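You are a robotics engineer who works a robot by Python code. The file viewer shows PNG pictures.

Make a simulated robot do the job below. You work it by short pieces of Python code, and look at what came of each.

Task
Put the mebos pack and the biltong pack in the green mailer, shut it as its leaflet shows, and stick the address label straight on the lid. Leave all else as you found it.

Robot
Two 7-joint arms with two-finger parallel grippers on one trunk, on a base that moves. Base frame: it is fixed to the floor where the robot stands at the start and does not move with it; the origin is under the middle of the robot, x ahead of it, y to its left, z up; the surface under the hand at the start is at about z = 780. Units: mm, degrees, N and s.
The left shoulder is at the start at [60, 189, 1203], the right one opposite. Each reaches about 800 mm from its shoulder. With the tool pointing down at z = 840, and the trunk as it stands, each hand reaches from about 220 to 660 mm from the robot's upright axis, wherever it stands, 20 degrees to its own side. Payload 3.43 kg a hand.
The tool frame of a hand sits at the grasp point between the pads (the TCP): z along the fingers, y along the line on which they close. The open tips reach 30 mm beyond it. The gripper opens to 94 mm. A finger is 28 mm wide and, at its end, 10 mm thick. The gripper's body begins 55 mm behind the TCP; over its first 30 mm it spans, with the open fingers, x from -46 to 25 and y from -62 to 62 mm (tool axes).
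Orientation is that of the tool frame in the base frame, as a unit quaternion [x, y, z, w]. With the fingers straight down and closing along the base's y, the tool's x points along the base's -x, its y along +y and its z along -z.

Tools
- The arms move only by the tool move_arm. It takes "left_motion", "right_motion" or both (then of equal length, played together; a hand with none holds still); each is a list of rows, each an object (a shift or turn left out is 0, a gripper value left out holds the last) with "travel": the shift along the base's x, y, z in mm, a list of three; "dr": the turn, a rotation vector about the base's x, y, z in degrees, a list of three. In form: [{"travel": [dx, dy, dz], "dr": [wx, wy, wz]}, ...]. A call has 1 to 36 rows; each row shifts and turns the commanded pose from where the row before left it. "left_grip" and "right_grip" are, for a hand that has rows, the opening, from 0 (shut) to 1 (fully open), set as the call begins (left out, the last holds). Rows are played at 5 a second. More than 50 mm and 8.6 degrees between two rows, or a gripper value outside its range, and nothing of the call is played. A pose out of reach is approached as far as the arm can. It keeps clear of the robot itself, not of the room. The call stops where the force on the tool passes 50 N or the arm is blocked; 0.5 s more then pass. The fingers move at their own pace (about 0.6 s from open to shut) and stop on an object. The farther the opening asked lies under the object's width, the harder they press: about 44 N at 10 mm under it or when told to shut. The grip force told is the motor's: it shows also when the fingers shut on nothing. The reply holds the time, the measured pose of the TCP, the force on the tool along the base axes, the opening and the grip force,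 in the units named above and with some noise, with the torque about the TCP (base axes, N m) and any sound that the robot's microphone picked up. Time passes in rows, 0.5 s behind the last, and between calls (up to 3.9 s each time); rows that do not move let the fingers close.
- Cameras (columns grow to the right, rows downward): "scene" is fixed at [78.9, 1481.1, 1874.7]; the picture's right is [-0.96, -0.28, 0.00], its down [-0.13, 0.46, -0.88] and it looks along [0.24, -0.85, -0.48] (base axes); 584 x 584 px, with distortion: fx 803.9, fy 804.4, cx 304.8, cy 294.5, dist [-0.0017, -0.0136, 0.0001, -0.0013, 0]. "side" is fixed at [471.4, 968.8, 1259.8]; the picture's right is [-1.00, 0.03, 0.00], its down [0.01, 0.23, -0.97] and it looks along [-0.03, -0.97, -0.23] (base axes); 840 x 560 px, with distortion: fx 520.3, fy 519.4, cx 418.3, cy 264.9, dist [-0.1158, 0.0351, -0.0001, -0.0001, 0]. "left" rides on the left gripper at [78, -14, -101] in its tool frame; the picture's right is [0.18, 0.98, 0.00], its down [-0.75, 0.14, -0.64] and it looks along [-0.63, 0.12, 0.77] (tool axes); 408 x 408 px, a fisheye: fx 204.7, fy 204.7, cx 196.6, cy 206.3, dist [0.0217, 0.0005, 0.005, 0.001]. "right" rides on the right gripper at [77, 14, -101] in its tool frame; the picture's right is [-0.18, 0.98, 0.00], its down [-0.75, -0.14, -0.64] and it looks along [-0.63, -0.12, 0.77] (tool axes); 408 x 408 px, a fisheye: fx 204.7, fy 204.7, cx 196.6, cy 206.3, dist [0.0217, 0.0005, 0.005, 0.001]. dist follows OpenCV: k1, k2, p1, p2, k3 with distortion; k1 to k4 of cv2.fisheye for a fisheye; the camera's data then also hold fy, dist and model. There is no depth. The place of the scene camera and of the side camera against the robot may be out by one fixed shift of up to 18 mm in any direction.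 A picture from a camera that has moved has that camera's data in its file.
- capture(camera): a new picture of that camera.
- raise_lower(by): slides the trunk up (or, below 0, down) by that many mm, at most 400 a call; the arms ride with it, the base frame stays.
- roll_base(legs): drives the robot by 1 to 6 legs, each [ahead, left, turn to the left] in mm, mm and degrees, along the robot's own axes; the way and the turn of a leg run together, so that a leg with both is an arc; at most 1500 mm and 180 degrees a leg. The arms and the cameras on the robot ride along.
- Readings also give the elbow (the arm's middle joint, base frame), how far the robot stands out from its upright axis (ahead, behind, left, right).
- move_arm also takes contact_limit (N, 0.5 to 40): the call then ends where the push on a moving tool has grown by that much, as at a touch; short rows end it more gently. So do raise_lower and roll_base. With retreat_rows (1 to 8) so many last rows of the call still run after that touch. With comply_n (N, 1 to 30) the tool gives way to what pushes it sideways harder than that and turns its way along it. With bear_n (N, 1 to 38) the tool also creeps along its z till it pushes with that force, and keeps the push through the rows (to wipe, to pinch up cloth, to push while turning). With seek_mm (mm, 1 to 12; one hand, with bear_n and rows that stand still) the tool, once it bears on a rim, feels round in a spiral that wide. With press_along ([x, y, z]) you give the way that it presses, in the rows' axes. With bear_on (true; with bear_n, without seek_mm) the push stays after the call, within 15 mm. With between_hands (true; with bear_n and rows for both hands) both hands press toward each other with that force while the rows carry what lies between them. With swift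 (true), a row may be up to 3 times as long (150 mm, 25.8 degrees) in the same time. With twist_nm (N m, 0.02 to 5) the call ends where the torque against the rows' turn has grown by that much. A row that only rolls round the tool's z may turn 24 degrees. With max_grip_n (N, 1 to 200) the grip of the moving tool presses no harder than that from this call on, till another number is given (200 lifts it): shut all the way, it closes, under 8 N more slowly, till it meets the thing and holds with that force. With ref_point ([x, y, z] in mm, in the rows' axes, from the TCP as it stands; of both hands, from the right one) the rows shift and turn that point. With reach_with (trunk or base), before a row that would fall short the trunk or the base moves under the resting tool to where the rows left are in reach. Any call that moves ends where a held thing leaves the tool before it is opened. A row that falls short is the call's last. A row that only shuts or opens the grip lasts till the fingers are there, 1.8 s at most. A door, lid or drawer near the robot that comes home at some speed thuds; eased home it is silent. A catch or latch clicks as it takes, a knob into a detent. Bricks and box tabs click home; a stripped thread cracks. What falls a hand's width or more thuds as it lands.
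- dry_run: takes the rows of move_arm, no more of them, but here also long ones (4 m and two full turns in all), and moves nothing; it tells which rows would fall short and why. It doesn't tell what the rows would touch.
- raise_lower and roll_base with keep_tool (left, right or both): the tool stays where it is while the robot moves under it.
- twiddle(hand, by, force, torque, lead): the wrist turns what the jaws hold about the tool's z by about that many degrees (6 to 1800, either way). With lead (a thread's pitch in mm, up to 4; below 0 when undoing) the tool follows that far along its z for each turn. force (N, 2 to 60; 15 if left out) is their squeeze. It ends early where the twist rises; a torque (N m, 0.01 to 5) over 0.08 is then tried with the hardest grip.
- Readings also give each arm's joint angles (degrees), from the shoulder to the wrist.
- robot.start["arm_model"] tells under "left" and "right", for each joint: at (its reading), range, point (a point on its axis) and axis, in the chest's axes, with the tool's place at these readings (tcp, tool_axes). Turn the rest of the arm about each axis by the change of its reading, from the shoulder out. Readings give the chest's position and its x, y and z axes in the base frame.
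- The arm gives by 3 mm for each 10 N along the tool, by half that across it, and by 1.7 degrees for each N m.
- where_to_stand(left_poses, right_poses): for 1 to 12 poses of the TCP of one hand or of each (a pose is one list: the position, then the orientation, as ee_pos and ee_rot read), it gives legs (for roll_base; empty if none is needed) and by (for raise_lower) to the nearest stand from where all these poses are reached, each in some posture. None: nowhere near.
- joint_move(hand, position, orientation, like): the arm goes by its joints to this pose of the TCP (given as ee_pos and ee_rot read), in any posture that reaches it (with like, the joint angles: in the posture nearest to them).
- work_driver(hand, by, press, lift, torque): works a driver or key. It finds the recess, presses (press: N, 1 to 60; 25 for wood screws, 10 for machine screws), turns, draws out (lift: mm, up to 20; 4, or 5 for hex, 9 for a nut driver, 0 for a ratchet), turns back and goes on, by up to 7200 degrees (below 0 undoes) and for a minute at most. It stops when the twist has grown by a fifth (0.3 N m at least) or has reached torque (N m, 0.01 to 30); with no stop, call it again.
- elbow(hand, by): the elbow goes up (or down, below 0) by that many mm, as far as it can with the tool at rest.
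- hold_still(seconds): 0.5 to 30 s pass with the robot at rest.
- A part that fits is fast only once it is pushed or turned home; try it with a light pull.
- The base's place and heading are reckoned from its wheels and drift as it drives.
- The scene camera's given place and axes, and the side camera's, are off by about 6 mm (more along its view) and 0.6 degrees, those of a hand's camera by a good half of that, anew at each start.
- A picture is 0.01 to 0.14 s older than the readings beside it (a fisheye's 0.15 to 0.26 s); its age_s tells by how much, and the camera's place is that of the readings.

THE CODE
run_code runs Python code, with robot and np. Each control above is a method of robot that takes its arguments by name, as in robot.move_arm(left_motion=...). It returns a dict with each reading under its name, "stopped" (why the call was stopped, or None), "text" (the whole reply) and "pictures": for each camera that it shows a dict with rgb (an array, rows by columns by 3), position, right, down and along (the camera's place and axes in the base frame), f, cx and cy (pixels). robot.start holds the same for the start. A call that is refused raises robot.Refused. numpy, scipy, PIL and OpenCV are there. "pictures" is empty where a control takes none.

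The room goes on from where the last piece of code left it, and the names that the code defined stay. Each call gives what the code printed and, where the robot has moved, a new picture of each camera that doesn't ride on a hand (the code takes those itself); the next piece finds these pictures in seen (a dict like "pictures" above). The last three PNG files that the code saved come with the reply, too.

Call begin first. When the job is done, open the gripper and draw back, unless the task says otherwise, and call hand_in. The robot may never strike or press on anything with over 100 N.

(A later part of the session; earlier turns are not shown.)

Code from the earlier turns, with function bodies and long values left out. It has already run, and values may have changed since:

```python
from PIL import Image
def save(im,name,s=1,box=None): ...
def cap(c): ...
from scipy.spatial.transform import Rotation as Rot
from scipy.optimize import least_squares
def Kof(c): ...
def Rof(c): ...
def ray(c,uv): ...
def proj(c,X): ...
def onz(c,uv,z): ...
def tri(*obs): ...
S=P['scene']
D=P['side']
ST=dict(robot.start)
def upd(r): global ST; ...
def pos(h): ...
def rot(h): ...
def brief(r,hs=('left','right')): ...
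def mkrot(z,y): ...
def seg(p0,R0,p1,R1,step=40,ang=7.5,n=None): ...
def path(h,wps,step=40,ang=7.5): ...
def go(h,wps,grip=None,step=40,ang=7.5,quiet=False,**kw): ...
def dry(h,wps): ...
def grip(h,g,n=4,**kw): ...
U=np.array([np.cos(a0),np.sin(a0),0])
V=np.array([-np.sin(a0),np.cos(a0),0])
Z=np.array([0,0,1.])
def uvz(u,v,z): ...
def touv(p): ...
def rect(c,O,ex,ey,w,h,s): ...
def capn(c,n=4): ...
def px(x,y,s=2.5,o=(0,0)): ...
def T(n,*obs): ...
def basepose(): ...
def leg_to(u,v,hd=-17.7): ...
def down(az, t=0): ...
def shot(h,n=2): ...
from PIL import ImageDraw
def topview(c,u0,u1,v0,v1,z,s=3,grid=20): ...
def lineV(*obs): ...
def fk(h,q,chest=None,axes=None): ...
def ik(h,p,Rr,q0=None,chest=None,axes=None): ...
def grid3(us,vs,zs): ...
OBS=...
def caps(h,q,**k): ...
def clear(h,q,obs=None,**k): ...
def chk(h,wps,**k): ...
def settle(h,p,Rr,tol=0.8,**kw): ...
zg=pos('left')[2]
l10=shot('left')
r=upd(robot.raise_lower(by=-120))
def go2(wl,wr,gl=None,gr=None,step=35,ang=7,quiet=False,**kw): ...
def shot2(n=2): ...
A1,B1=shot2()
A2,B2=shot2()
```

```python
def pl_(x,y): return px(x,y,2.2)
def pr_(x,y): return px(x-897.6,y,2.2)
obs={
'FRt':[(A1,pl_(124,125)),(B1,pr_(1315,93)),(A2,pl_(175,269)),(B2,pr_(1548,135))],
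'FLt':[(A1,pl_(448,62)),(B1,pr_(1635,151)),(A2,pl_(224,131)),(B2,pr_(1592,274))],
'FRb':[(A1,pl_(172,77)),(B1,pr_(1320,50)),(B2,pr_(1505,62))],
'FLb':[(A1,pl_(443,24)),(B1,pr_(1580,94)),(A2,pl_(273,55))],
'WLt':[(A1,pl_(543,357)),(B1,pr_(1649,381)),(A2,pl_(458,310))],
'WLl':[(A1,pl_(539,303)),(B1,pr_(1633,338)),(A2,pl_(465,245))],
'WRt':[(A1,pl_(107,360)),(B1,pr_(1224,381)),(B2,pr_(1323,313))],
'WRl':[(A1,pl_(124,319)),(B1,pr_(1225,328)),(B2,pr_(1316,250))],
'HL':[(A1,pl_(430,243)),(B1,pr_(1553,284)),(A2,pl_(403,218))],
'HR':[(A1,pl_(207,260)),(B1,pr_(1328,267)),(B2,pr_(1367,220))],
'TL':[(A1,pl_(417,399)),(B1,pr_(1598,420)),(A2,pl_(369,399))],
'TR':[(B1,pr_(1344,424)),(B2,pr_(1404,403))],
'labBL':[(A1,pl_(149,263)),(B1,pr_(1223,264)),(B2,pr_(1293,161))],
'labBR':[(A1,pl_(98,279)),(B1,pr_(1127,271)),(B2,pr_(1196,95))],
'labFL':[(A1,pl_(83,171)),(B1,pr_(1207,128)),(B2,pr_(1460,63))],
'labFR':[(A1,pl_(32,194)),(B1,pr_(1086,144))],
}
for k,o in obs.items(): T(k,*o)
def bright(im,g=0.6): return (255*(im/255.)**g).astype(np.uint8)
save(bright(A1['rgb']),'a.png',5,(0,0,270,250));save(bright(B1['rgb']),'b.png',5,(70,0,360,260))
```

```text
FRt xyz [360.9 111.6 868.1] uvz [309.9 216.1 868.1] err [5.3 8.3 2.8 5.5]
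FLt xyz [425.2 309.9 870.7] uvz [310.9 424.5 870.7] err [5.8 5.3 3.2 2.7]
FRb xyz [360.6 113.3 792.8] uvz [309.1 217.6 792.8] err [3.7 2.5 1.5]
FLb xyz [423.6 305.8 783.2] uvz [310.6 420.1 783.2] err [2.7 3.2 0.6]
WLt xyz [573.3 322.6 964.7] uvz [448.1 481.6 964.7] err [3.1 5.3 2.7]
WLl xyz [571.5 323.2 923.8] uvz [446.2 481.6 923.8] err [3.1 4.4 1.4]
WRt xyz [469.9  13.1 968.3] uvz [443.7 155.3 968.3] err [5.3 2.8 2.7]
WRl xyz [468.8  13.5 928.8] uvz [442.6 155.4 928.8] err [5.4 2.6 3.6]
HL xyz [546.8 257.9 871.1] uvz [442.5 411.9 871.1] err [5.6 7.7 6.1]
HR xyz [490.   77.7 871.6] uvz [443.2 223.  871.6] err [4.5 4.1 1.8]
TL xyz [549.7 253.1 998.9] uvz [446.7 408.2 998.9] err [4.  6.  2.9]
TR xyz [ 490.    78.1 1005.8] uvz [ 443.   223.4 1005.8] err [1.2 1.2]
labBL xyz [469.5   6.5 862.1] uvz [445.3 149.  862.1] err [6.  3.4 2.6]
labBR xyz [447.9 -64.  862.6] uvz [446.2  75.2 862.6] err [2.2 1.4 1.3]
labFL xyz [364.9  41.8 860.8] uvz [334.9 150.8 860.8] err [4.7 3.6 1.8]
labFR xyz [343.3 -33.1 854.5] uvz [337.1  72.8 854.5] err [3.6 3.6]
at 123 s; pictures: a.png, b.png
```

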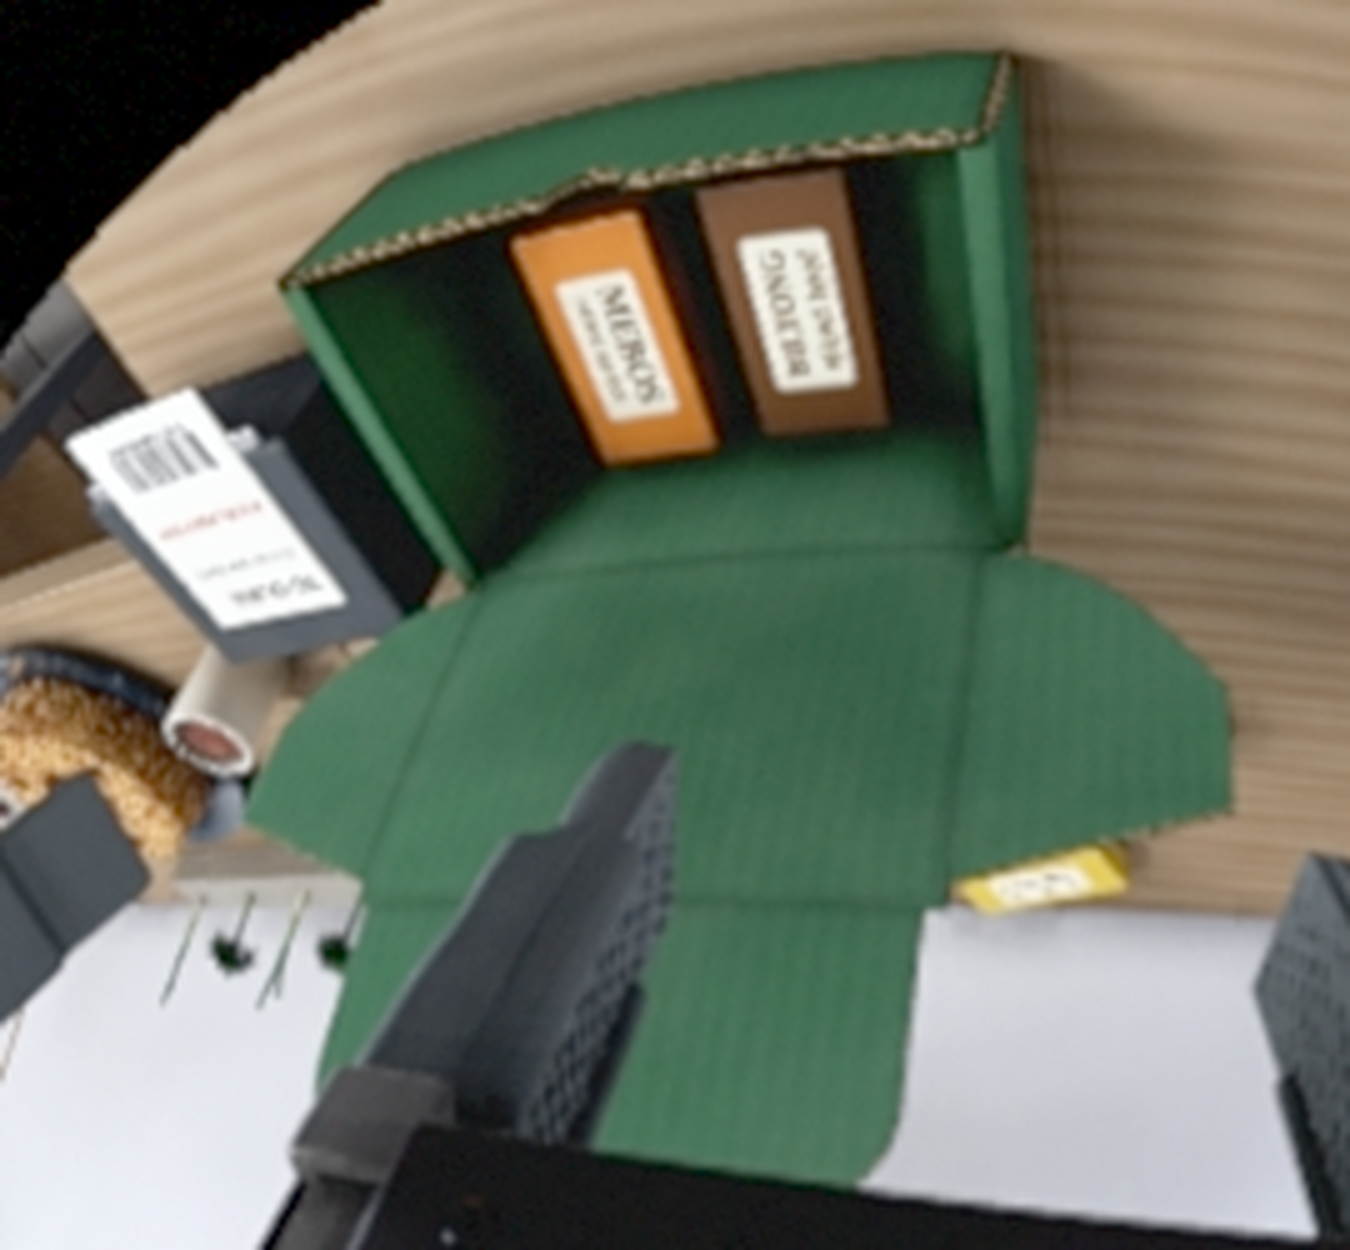

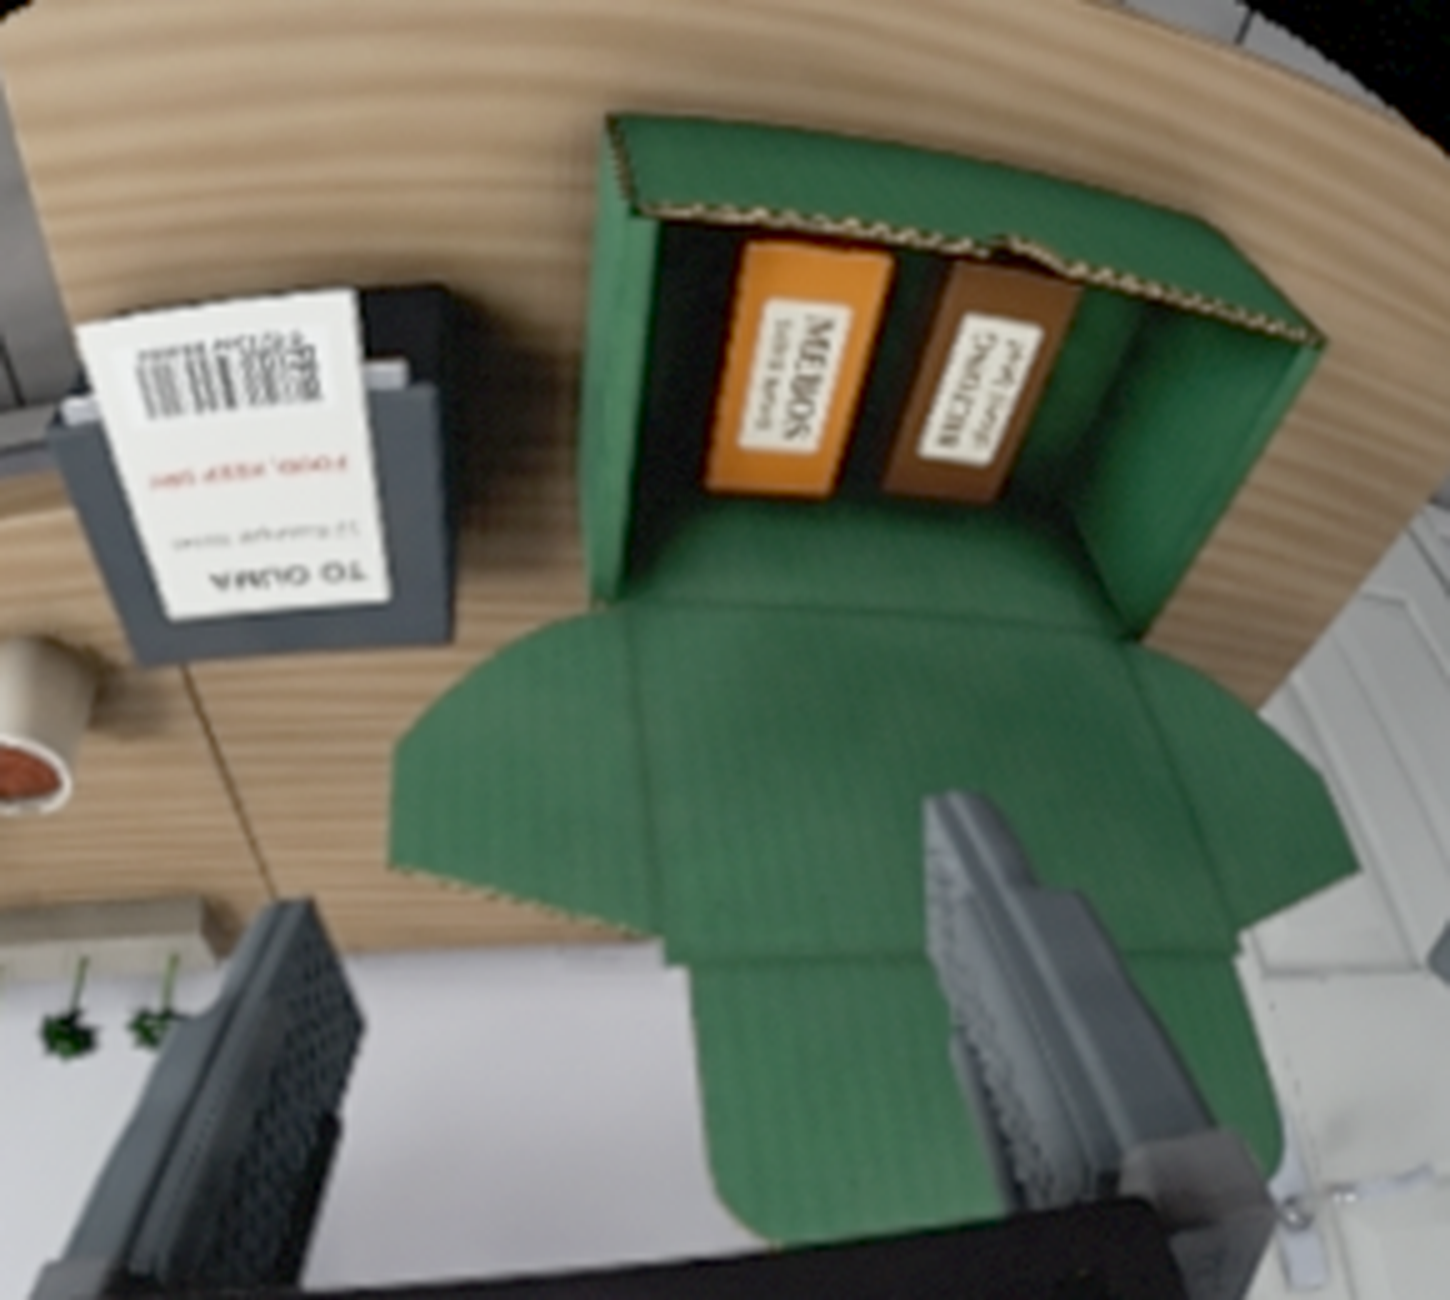

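```python
save(bright(A2['rgb']),'a.png',6,(60,10,230,240));save(bright(B2['rgb']),'b.png',6,(110,0,340,240))
ims=[]
for h,c in (('left',A2),('right',B2)):
    w=ST[h+'_gripper_width']/2
    X=[pos(h)+rot(h).apply([x,y,z]) for x in (14,-14) for y in (-w,w) for z in (30,)]
    q=proj(c,X);print(h,q)
    I=Image.fromarray(bright(c['rgb'])).crop((100,130,300,230)).resize((1400,700),Image.LANCZOS);d=ImageDraw.Draw(I)
    for x,y in q: x=(x-100+.5)*7;y=(y-130+.5)*7;d.ellipse([x-3,y-3,x+3,y+3],outline='red')
    ims.append(np.array(I))
save(np.vstack(ims),'c.png')
```

```text
left [[134.8 149.6]
 [261.6 171.1]
 [134.2 182.3]
 [249.5 200. ]]
right [[131.4 170.7]
 [258.  149.6]
 [143.4 199.5]
 [258.6 182.2]]
at 123 s; pictures: a.png, b.png, c.png
```

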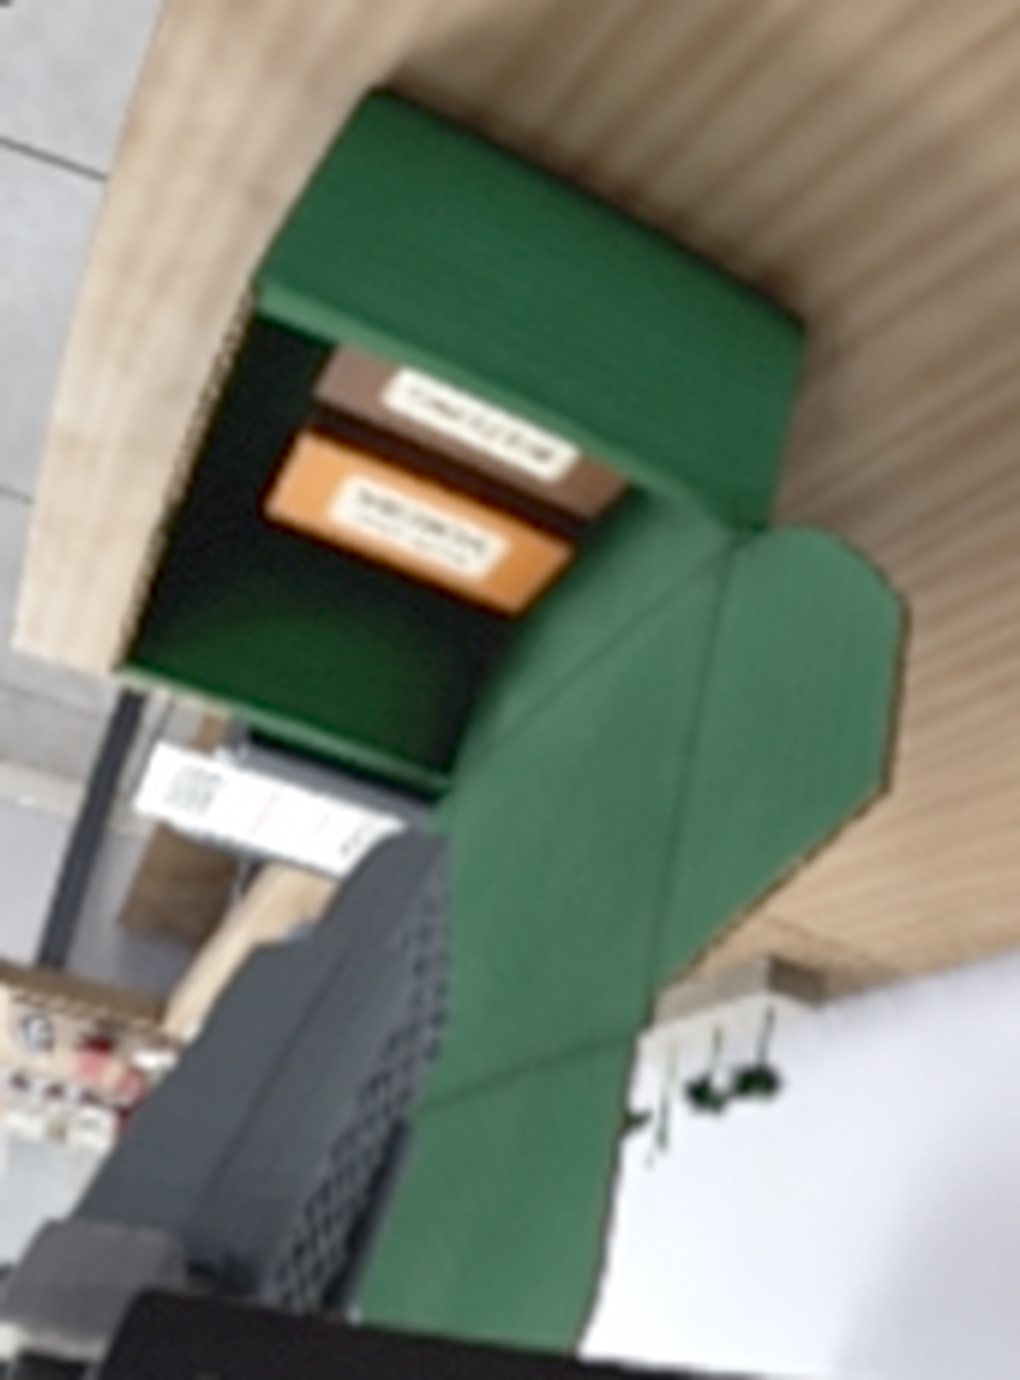

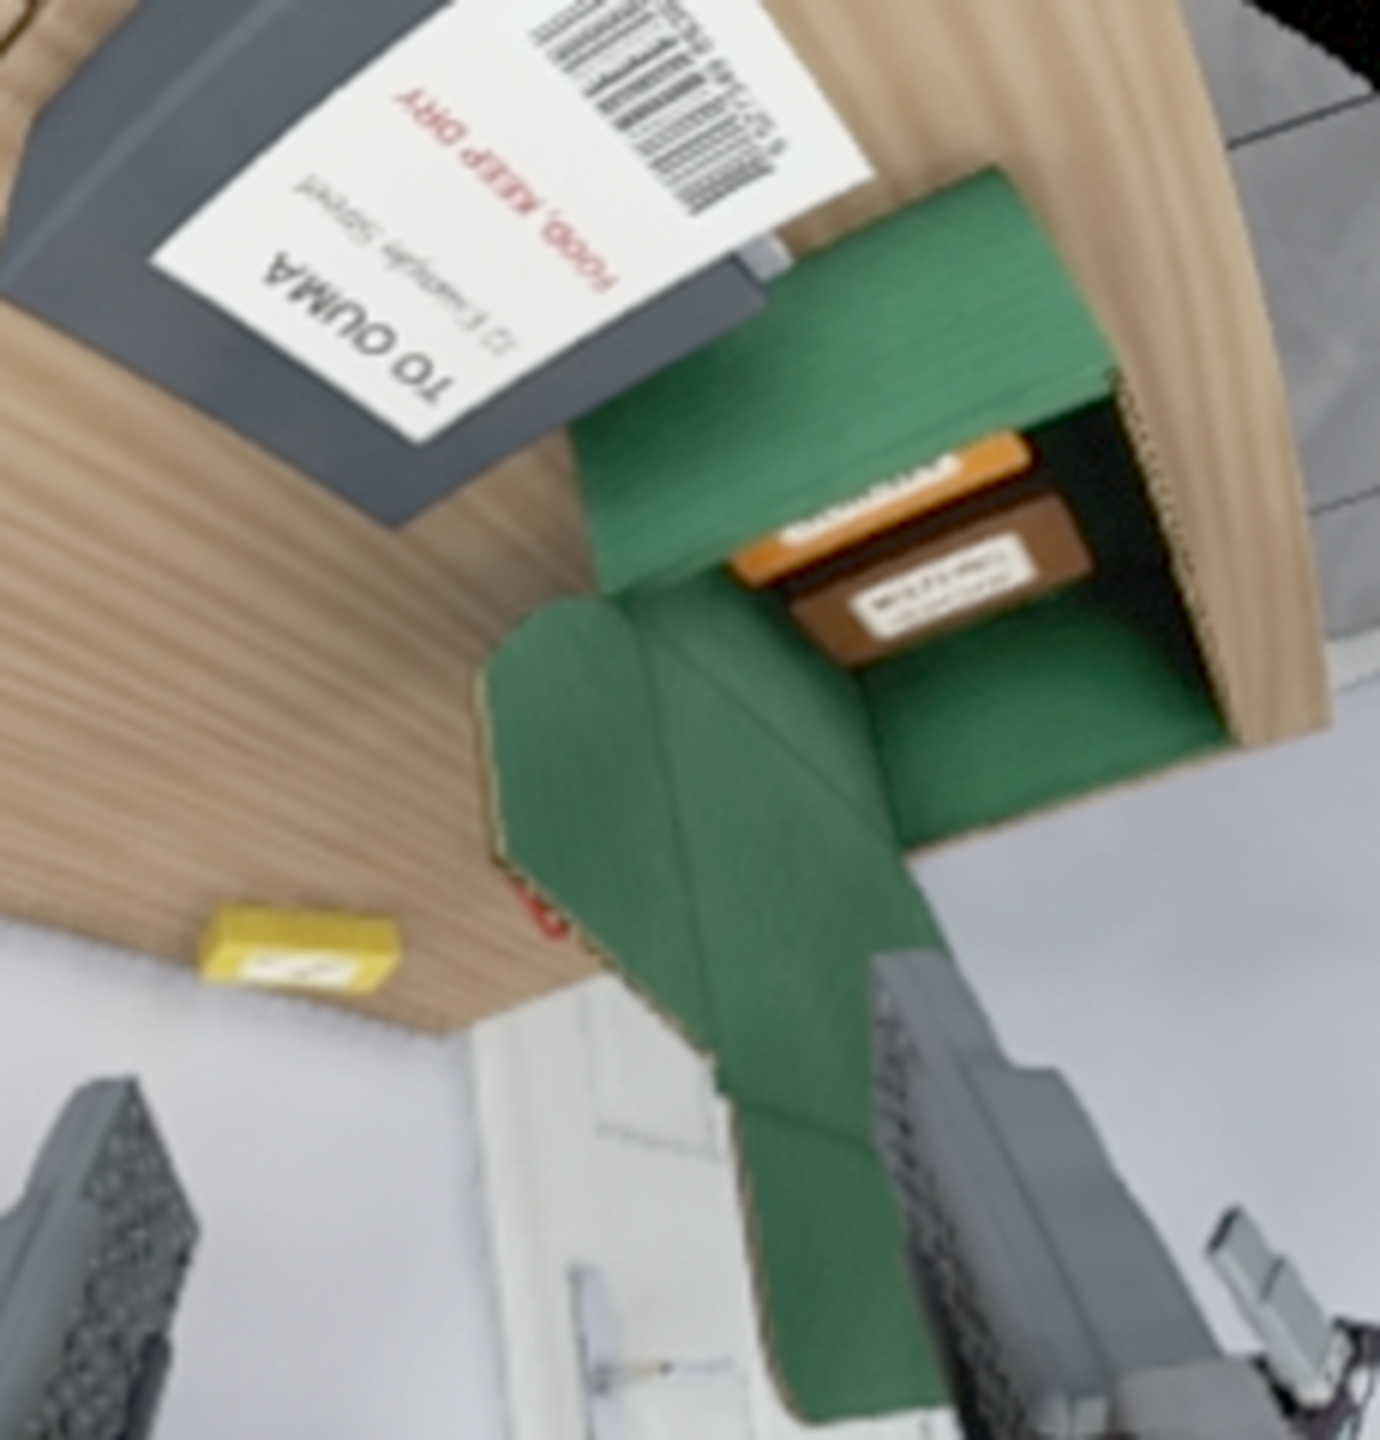

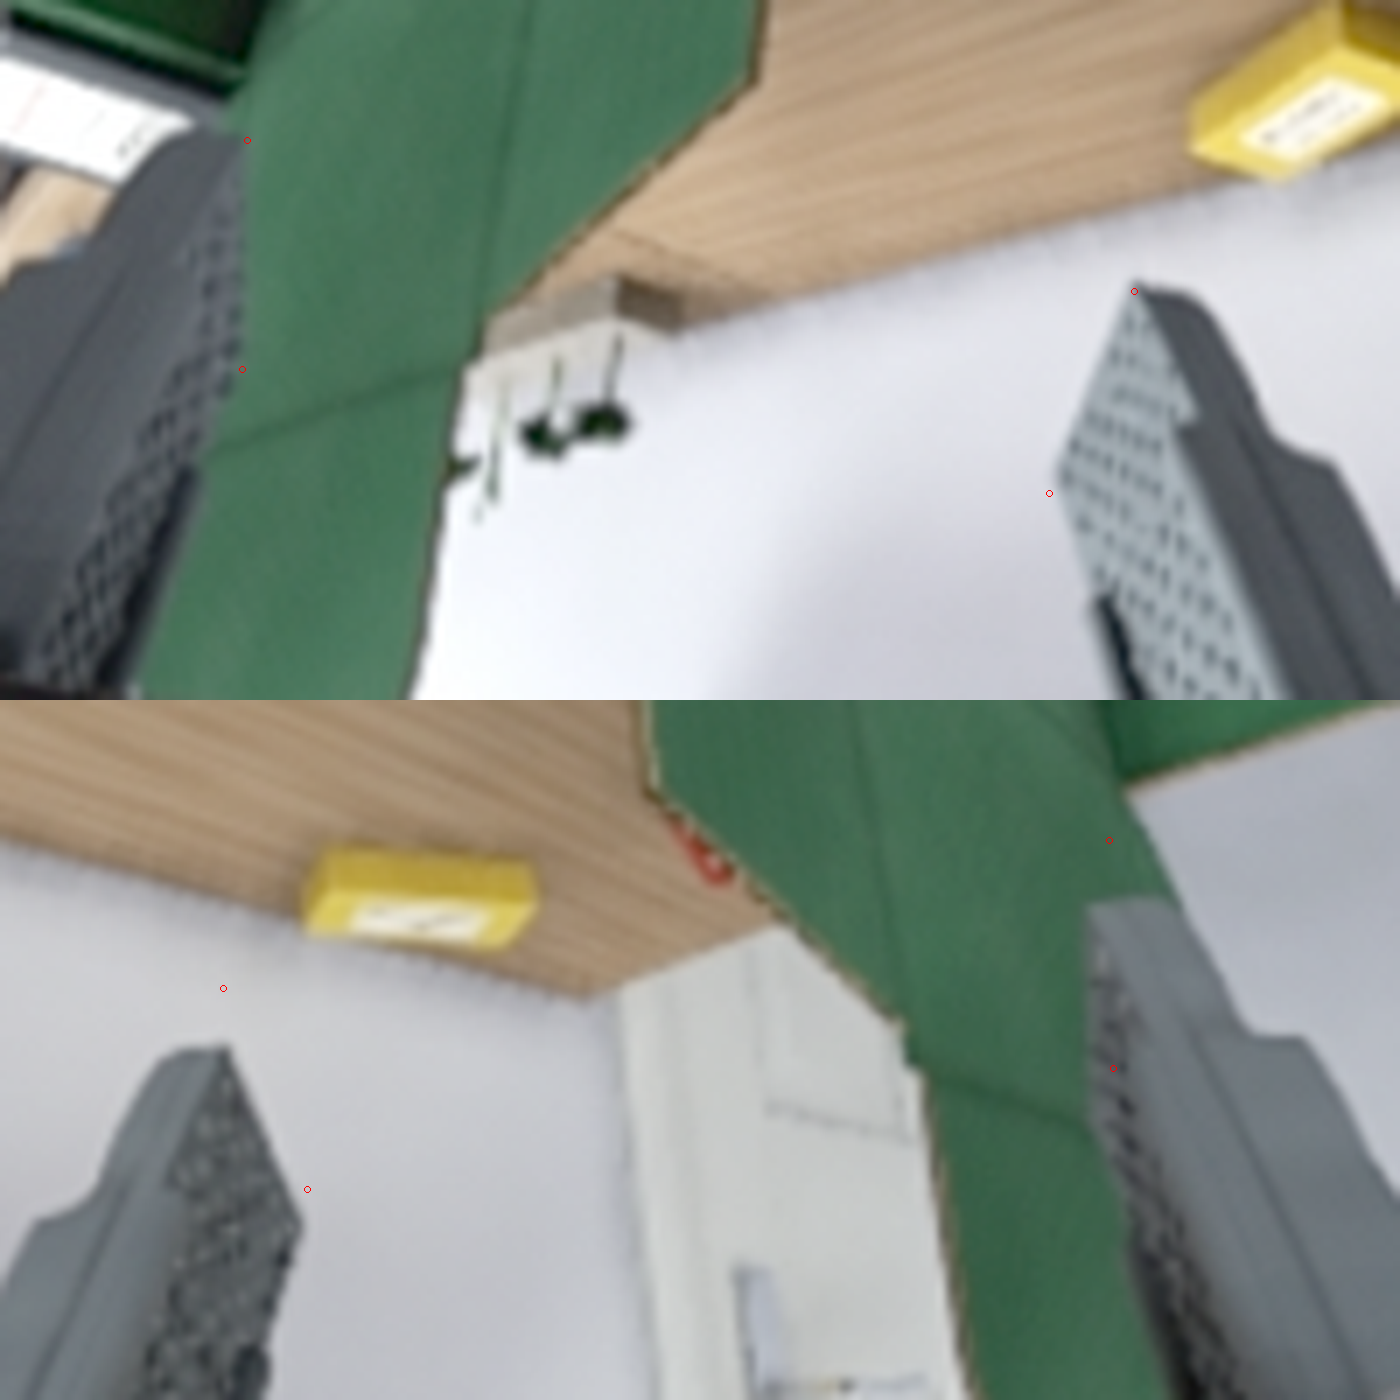

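```python
picks={
'A1':(A1,'left',5,(0,0),dict(FRt=(280,283),FLb=(1017,55),FRb=(388,172),WLt=(1233,810),WLl=(1228,688),WRt=(245,820),WRl=(282,725),TL=(950,905),HL=(980,550),HR=(480,588),lFL=(191,388),lFR=(66,440),lBL=(345,602),lBR=(220,630),oFR=(510,235),oFL=(641,207),oBR=(603,467),oBL=(720,450),bBR=(762,435),bBL=(890,426))),
'B1':(B1,'right',5,(70,0),dict(FRt=(628,210),FLt=(1326,343),FRb=(610,114),FLb=(1205,215),WRt=(388,866),WRl=(395,750),WLt=(1360,868),WLl=(1322,772),TR=(667,965),TL=(1243,957),HR=(628,606),HL=(1125,637),lFL=(355,289),lFR=(79,326),lBL=(390,600),lBR=(168,620),oFR=(747,240),oFL=(895,252),oBR=(705,490),oBL=(834,497),bBR=(884,493),bBL=(997,502))),
'A2':(A2,'left',6,(60,10),dict(FLt=(252,280),FLb=(380,87),FRt=(112,670),WLt=(888,790),WLl=(908,605),TL=(650,1030),HL=(738,540),lFL=(160,741),lFR=(133,808),oFR=(263,513),oFL=(305,430),oBL=(575,548),oBR=(518,616))),
'B2':(B2,'right',6,(110,0),dict(FRt=(1120,365),FRb=(998,165),FLt=(1240,745),WRt=(497,857),WRl=(480,678),TR=(720,1095),HR=(640,612),lBR=(148,260),lBL=(421,445),lFL=(876,177),oBL=(748,587),oFL=(1032,462),bBR=(790,600),bBL=(845,667)))}
def corr(c,d):
    o=dict(c);R0=Rof(c);R1=Rot.from_rotvec(np.radians(d[3:6])).as_matrix()@R0
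    o['position']=np.array(c['position'])+R0.T@d[:3];o['right'],o['down'],o['along']=R1;return o
names=sorted({k for v in picks.values() for k in v[4]})
X0=np.array([tri(*[(v[0],px(*v[4][n],v[2],v[3])) for v in picks.values() if n in v[4]])[0] for n in names])
fing={'left':(A2,[((1,-1),(243,135)),((1,1),(1135,280)),((-1,1),(1057,475))]),'right':(B2,[((1,-1),(229,344)),((-1,-1),(303,522)),((1,1),(1088,205)),((-1,1),(1088,425))])}
TP={h:(pos(h),rot(h),ST[h+'_gripper_width']/2) for h in ('left','right')}
def res(x,show=False):
    d={'left':x[:6],'right':x[6:12]};hw=x[12];pv=x[13:37].reshape(4,6);X=x[37:].reshape(-1,3);out=[]
    for i,(k,(c,h,s,o,pk)) in enumerate(picks.items()):
        cc=corr(c,d[h]+pv[i]);q=proj(cc,X[[names.index(n) for n in pk]])-np.array([px(*p,s,o) for p in pk.values()]);out+=list(q.ravel()/0.6)
        if show:print(k,'rms',np.sqrt((q**2).mean()).round(2),'max',list(pk)[np.abs(q).max(1).argmax()],np.abs(q).max().round(1))
    for h,(c,fs) in fing.items():
        p,Q,w=TP[h]
        for (a,b),pp in fs:
            q=proj(corr(c,d[h]),p+Q.apply([a*hw,b*w,30]))[0]-px(*pp,7,(100,130));out+=list(q/0.7)
            if show:print(h,q)
    for h in d: out+=list(d[h][:3]/3.5)+list(d[h][3:]/0.4)
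    out+=list((pv/[.5,.5,.5,.15,.15,.15]).ravel())+[(hw-14)/1.]
    for n in('FLb','FRb'):out.append((X[names.index(n),2]-780.4)/1.5)
    return np.array(out)
s=least_squares(res,np.r_[np.zeros(12),14,np.zeros(24),X0.ravel()],loss='soft_l1');res(s.x,True)
DC={'left':s.x[:6],'right':s.x[6:12]};print({h:np.round(v,2).tolist() for h,v in DC.items()},s.x[12],s.x[13:37].reshape(4,6))
PT={n:p for n,p in zip(names,s.x[37:].reshape(-1,3))}
for n,p in PT.items():print(n,touv(p))
```

```text
A1 rms 0.55 max HL 2.2
B1 rms 0.41 max FRb 1.3
A2 rms 0.35 max HL 0.9
B2 rms 0.35 max bBR 1.1
left [ 0.7 -0.3]
left [-0.1  0.2]
left [-0.5  0.3]
right [-0.3 -0. ]
right [0.3 0.8]
right [-0.2  0.5]
right [ 0.4 -1.1]
{'left': [-0.33, 1.13, 0.18, 0.07, -0.02, -0.18], 'right': [1.86, -5.59, -5.13, 0.13, 0.16, 0.42]} 13.471497534001516 [[-0.3  0.2 -0.1  0.   0.   0.1]
 [ 0.2 -0.1 -0.1 -0.   0.  -0.1]
 [ 0.2 -0.3 -0.1 -0.  -0.  -0. ]
 [-0.2 -0.2  0.  -0.   0.   0.1]]
FLb [309.1 421.  781. ]
FLt [307.7 420.5 865.4]
FRb [306.7 214.8 784.8]
FRt [306.5 216.2 865.1]
HL [443.7 410.1 865.9]
HR [440.4 224.7 868.4]
TL [444.6 409.9 998.6]
TR [442.3 225.6 999.1]
WLl [444.7 482.3 923.3]
WLt [445.5 481.9 965.1]
WRl [441.7 153.4 925. ]
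WRt [442.9 153.6 965.1]
bBL [433.3 370.8 807.8]
bBR [432.9 323.6 808.2]
lBL [445.6 147.7 857.5]
lBR [444.7  70.8 858.5]
lFL [332.7 148.9 855.8]
lFR [331.8  74.  856.8]
oBL [438.2 305.8 807.5]
oBR [438.2 257.3 808.4]
oFL [337.  305.6 806.1]
oFR [336.9 258.3 807.9]
at 123 s; pictures: none, as the robot has not moved
```

```python
BOX=dict(u=442.0,v=317.7,yaw=-0.6,z=866.5,lid=90.8,wl=0,wr=0,fl=0)
LL,HW,WW,FF,DD,OW=132.,92.5,72.,74.,135.,104.
def bframe(b):
    a=np.radians(b['yaw']);eu=np.cos(a)*U+np.sin(a)*V;ev=np.cross(Z,eu);return uvz(b['u'],b['v'],b['z']),eu,ev
def lframe(b):
    O,eu,ev=bframe(b);a=np.radians(b['lid'])
    el=-np.cos(a)*eu+np.sin(a)*Z; en=-np.sin(a)*eu-np.cos(a)*Z   # along lid, inner normal
    return O,el,ev,en
WING=[(0,2),(20,6),(38,16),(56,34),(72,57),(72,98.5),(0,125)]
def wingpt(b,sg,d,l,ang=None):
    O,el,ev,en=lframe(b);a=np.radians((b['wl'] if sg>0 else b['wr']) if ang is None else ang)
    return O+el*l+sg*ev*(HW+d*np.cos(a))+en*d*np.sin(a)
def flappt(b,d,y,ang=None):
    O,el,ev,en=lframe(b);a=np.radians(b['fl'] if ang is None else ang)
    return O+el*(LL+d*np.cos(a))+ev*y+en*d*np.sin(a)
def model(b):
    O,eu,ev=bframe(b);_,el,_,en=lframe(b);H=b['z']-780.5
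    top=[O+ev*OW,O+ev*OW-eu*DD,O-ev*OW-eu*DD,O-ev*OW];top=[p-1.5*Z for p in top];bot=[p-(H-1.5)*Z for p in top]
    Ls=[top+top[:1],bot+bot[:1]]+[[a,c] for a,c in zip(top,bot)]
    Ls.append([O+ev*HW,O+ev*HW+el*LL,O-ev*HW+el*LL,O-ev*HW,O+ev*HW])
    for sg in(1,-1):Ls.append([wingpt(b,sg,d,l) for d,l in WING])
    Ls.append([flappt(b,d,y) for d,y in[(0,87),(FF-14,87),(FF-4,83),(FF,73),(FF,-73),(FF-4,-83),(FF-14,-87),(0,-87)]])
    return Ls
def over(c,b,box=None,s=3,g=0.7,extra=()):
    I=Image.fromarray(bright(c['rgb'],g));box=box or (0,0,I.width,I.height);I=I.crop(box);I=I.resize((int(I.width*s),int(I.height*s)),Image.LANCZOS);d=ImageDraw.Draw(I)
    for Lx in (model(b) if b else [])+list(extra):
        pts=np.vstack([np.linspace(p,q,12) for p,q in zip(Lx[:-1],Lx[1:])]);q=(proj(c,pts)-box[:2]+.5)*s
        d.line([tuple(x) for x in q],fill=(255,60,255),width=1)
    return np.array(I)
O,eu,ev=bframe(BOX)
PT['BLt']=O+ev*OW+eu*1.5-1.5*Z;PT['BLb']=PT['BLt']*[1,1,0]+780.5*Z
fx={'scene':(S,4,(110,290),dict(FLt=(838,678),FLb=(836,814),FRt=(1050,466),BLt=(604,587),BLb=(607,712),WLt=(519,485),TL=(612,347),TR=(818,186),HR=(833,385),lFL=(1063,403),lFR=(1134,336),lBL=(892,338))),
'side':(D,3,(140,230),dict(FLt=(950,592),FLb=(945,742),FRt=(1023,419),BLt=(672,552),BLb=(675,697),WLt=(613,413),WLl=(615,493),TL=(673,288),TR=(792,190),WRt=(828,205),lFL=(998,383),lFR=(1019,339),lBL=(826,363),lBR=(858,322)))}
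for k,(c,s_,o,pk) in fx.items():
    X=np.array([PT[n] for n in pk]);q=np.array([px(*p,s_,o) for p in pk.values()])
    f=lambda d:np.r_[(proj(corr(c,d),X)-q).ravel()/0.8,d[:3]/15,d[3:]/0.8]
    s=least_squares(f,np.zeros(6),loss='soft_l1');DC[k]=s.x;print(k,s.x,dict(zip(pk,np.round(np.linalg.norm(s.fun[:-6].reshape(-1,2),axis=1)*.8,1).tolist())))
def C(name,c): return corr(c,DC[name])
def capc(name,n=2):
    cs=[cap(name) for i in range(n)];o=dict(cs[-1]);o['rgb']=np.mean([x['rgb'].astype(float) for x in cs],0).astype(np.uint8)
    for k in('position','right','down','along'):o[k]=np.mean([x[k] for x in cs],0)
    return C(name,o)
SB=(200,280,420,510);DB=(290,230,520,490)
def hs(*ims):
    H=max(i.shape[0] for i in ims);return np.hstack([np.pad(i,((0,H-i.shape[0]),(0,0),(0,0))) for i in ims])
save(hs(over(C('scene',S),BOX,SB,4),over(C('side',D),BOX,DB,3.5)),'a.png')
save(hs(over(C('left',A1),BOX,(0,0,280,260),3.2),over(C('right',B1),BOX,(70,0,360,260),3.2)),'b.png')
```

```text
scene [-19.9  -7.4  11.3  -0.1   0.3  -0.7] {'FLt': 0.4, 'FLb': 0.6, 'FRt': 0.4, 'BLt': 0.8, 'BLb': 1.5, 'WLt': 0.8, 'TL': 1.2, 'TR': 0.8, 'HR': 2.1, 'lFL': 1.0, 'lFR': 0.3, 'lBL': 0.3}
side [-21.1  11.3  13.5  -0.4   0.   -0.1] {'FLt': 1.3, 'FLb': 1.5, 'FRt': 1.0, 'BLt': 0.1, 'BLb': 1.6, 'WLt': 0.4, 'WLl': 2.3, 'TL': 0.2, 'TR': 1.7, 'WRt': 0.7, 'lFL': 0.2, 'lFR': 0.4, 'lBL': 0.4, 'lBR': 0.5}
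at 123 s; pictures: a.png, b.png
```

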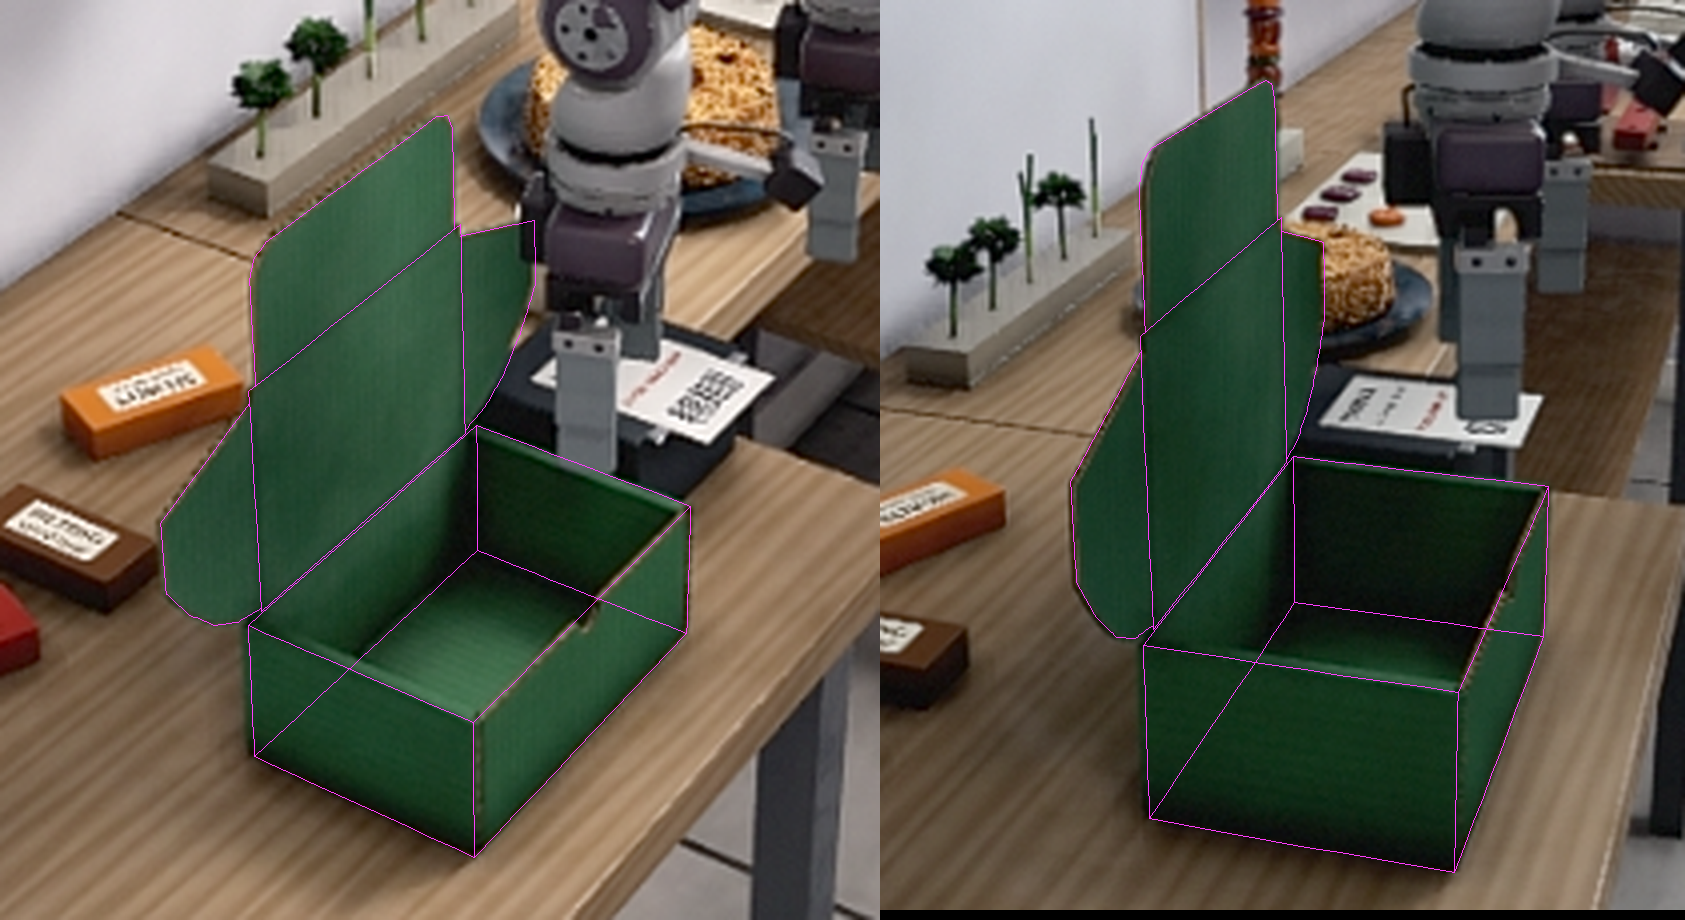

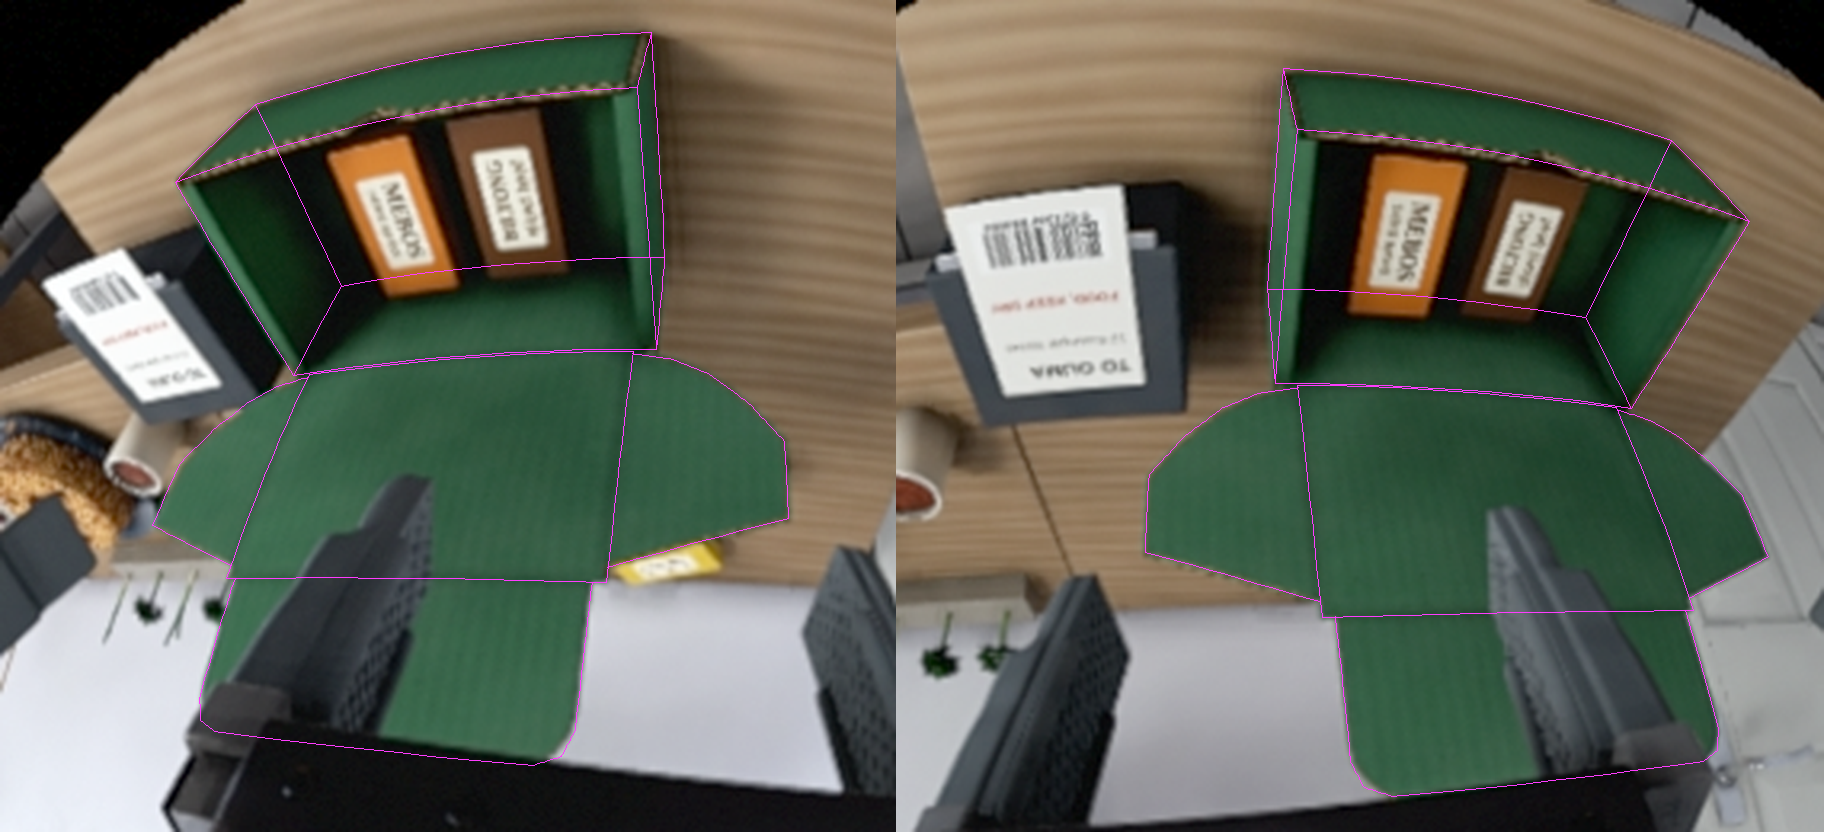

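```python
def wingpose(b,sg,ang,t=50,d=47,l=80,back=0):
    O,el,ev,en=lframe(b);a=np.radians(ang);w=sg*ev*np.cos(a)+en*np.sin(a);t=np.radians(t)
    z=-w*np.sin(t)-el*np.cos(t);x=w*np.cos(t)-el*np.sin(t);y=np.cross(z,x)
    return wingpt(b,sg,d,l,ang)-z*(30+back),mkrot(z,y)
ch=np.array(ST['chest position']);print(touv(ch))
OBS={'shelf':OBS['shelf']}
for dz in (0,80):
  for h,sg,q0 in(('left',1,[15,30,25,90,-110,-50,40]),('right',-1,[15,30,25,90,-110,-50,40])):
    q=q0;print(h,dz)
    for ang in (0,30,60,90,115,140):
        p,Q=wingpose(BOX,sg,ang);q,e=ik(h,p,Q,q,chest=ch+[0,0,dz]);pp,_=fk(h,q,chest=ch+[0,0,dz]);print(ang,q,round(e,1),touv(pp[5]),touv(pp[3]))
```

```text
[ -73.1  318.6 1229.8]
left 0
0 [  15.8   60.8   18.6   66.5 -126.6  -65.9   36.9] 0.0 [ 448.6  637.2 1097.5] [ 275.5  588.6 1302.5]
30 [ 16.3  39.7  37.7  88.5 -89.6 -48.   19.6] 0.0 [ 334.8  608.  1099.1] [ 239.3  580.4 1353. ]
60 [  4.2  25.9  52.6 101.7 -34.9 -49.4   0.4] 0.0 [ 250.8  525.7 1100.2] [ 216.9  523.4 1370.8]
90 [-21.9  26.3  51.4 105.6  20.5 -52.2   1.5] 0.0 [ 219.2  412.5 1100.7] [ 201.3  419.8 1372.7]
115 [-36.8  36.2  38.8  99.3  66.3 -46.8  -7.4] 0.0 [ 239.4  316.4 1100.4] [ 190.2  353.3 1366. ]
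140 [-40.6  50.2  24.6  84.3 107.5 -52.9 -27.3] 0.0 [ 298.5  237.8 1099.5] [ 200.9  321.7 1340. ]
right 0
0 [  15.9   59.7   19.5   67.8 -125.6  -64.9   36.3] 0.0 [ 441.9   -1.8 1097.6] [ 272.5   46.8 1305.8]
30 [ 16.   38.9  38.6  89.2 -87.9 -47.7  18.5] 0.0 [ 328.7   29.8 1099.1] [ 236.3   56.6 1354.4]
60 [  3.3  25.5  53.  102.2 -32.9 -49.9   0. ] 0.0 [ 246.5  113.7 1100.3] [ 215.   115.6 1371.2]
90 [-23.   26.4  51.2 105.7  22.4 -52.2   1.6] 0.0 [ 217.3  227.5 1100.7] [ 199.4  220.  1372.8]
115 [-37.4  36.6  38.3  99.   68.1 -46.8  -7.9] 0.0 [ 239.6  323.2 1100.4] [ 189.2  284.9 1365.7]
140 [-40.8  50.6  24.3  83.7 108.8 -53.4 -27.8] 0.0 [ 300.2  400.6 1099.6] [ 200.8  315.3 1338.9]
left 80
0 [  15.8   75.4   16.2   57.2 -125.5  -64.2   34.4] 0.0 [ 448.6  637.2 1097.5] [ 285.4  591.4 1311.1]
30 [ 16.3  54.4  38.3  78.1 -85.2 -48.2  13. ] 0.0 [ 334.8  608.  1099.1] [ 260.5  586.5 1360.6]
60 [  4.2  43.5  52.9  90.3 -32.  -54.9  -4.2] 0.0 [ 250.8  525.7 1100.2] [ 248.2  525.6 1372.9]
90 [-21.9  43.3  53.3  92.9  19.  -58.1   4.1] 0.0 [ 219.2  412.5 1100.7] [ 228.9  408.6 1373.1]
115 [-36.8  50.6  41.5  87.3  62.1 -49.   -1.1] 0.0 [ 239.4  316.4 1100.4] [ 209.5  338.8 1370.5]
140 [-40.6  63.6  25.6  74.  104.5 -51.7 -22.4] 0.0 [ 298.5  237.8 1099.5] [ 213.9  310.4 1348.4]
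right 80
0 [  15.9   74.2   17.2   58.6 -124.5  -63.2   33.6] 0.0 [ 441.9   -1.8 1097.6] [ 283.1   43.8 1314.6]
30 [ 16.   53.6  39.3  78.7 -83.4 -48.1  11.9] 0.0 [ 328.7   29.8 1099.1] [ 258.    50.3 1361.7]
60 [  3.3  43.2  53.4  90.7 -30.3 -55.5  -4.3] 0.0 [ 246.5  113.7 1100.3] [ 246.5  113.7 1373. ]
90 [-23.   43.3  53.3  92.9  20.8 -57.9   4.4] 0.0 [ 217.3  227.5 1100.7] [ 226.6  231.4 1373.3]
115 [-37.4  50.9  41.   87.1  63.9 -48.8  -1.6] 0.0 [ 239.6  323.2 1100.4] [ 208.2  299.4 1370.3]
140 [-40.8  64.   25.2  73.4 105.9 -52.2 -23. ] 0.0 [ 300.2  400.6 1099.6] [ 213.7  326.3 1347.4]
at 123 s; pictures: none, as the robot has not moved
```

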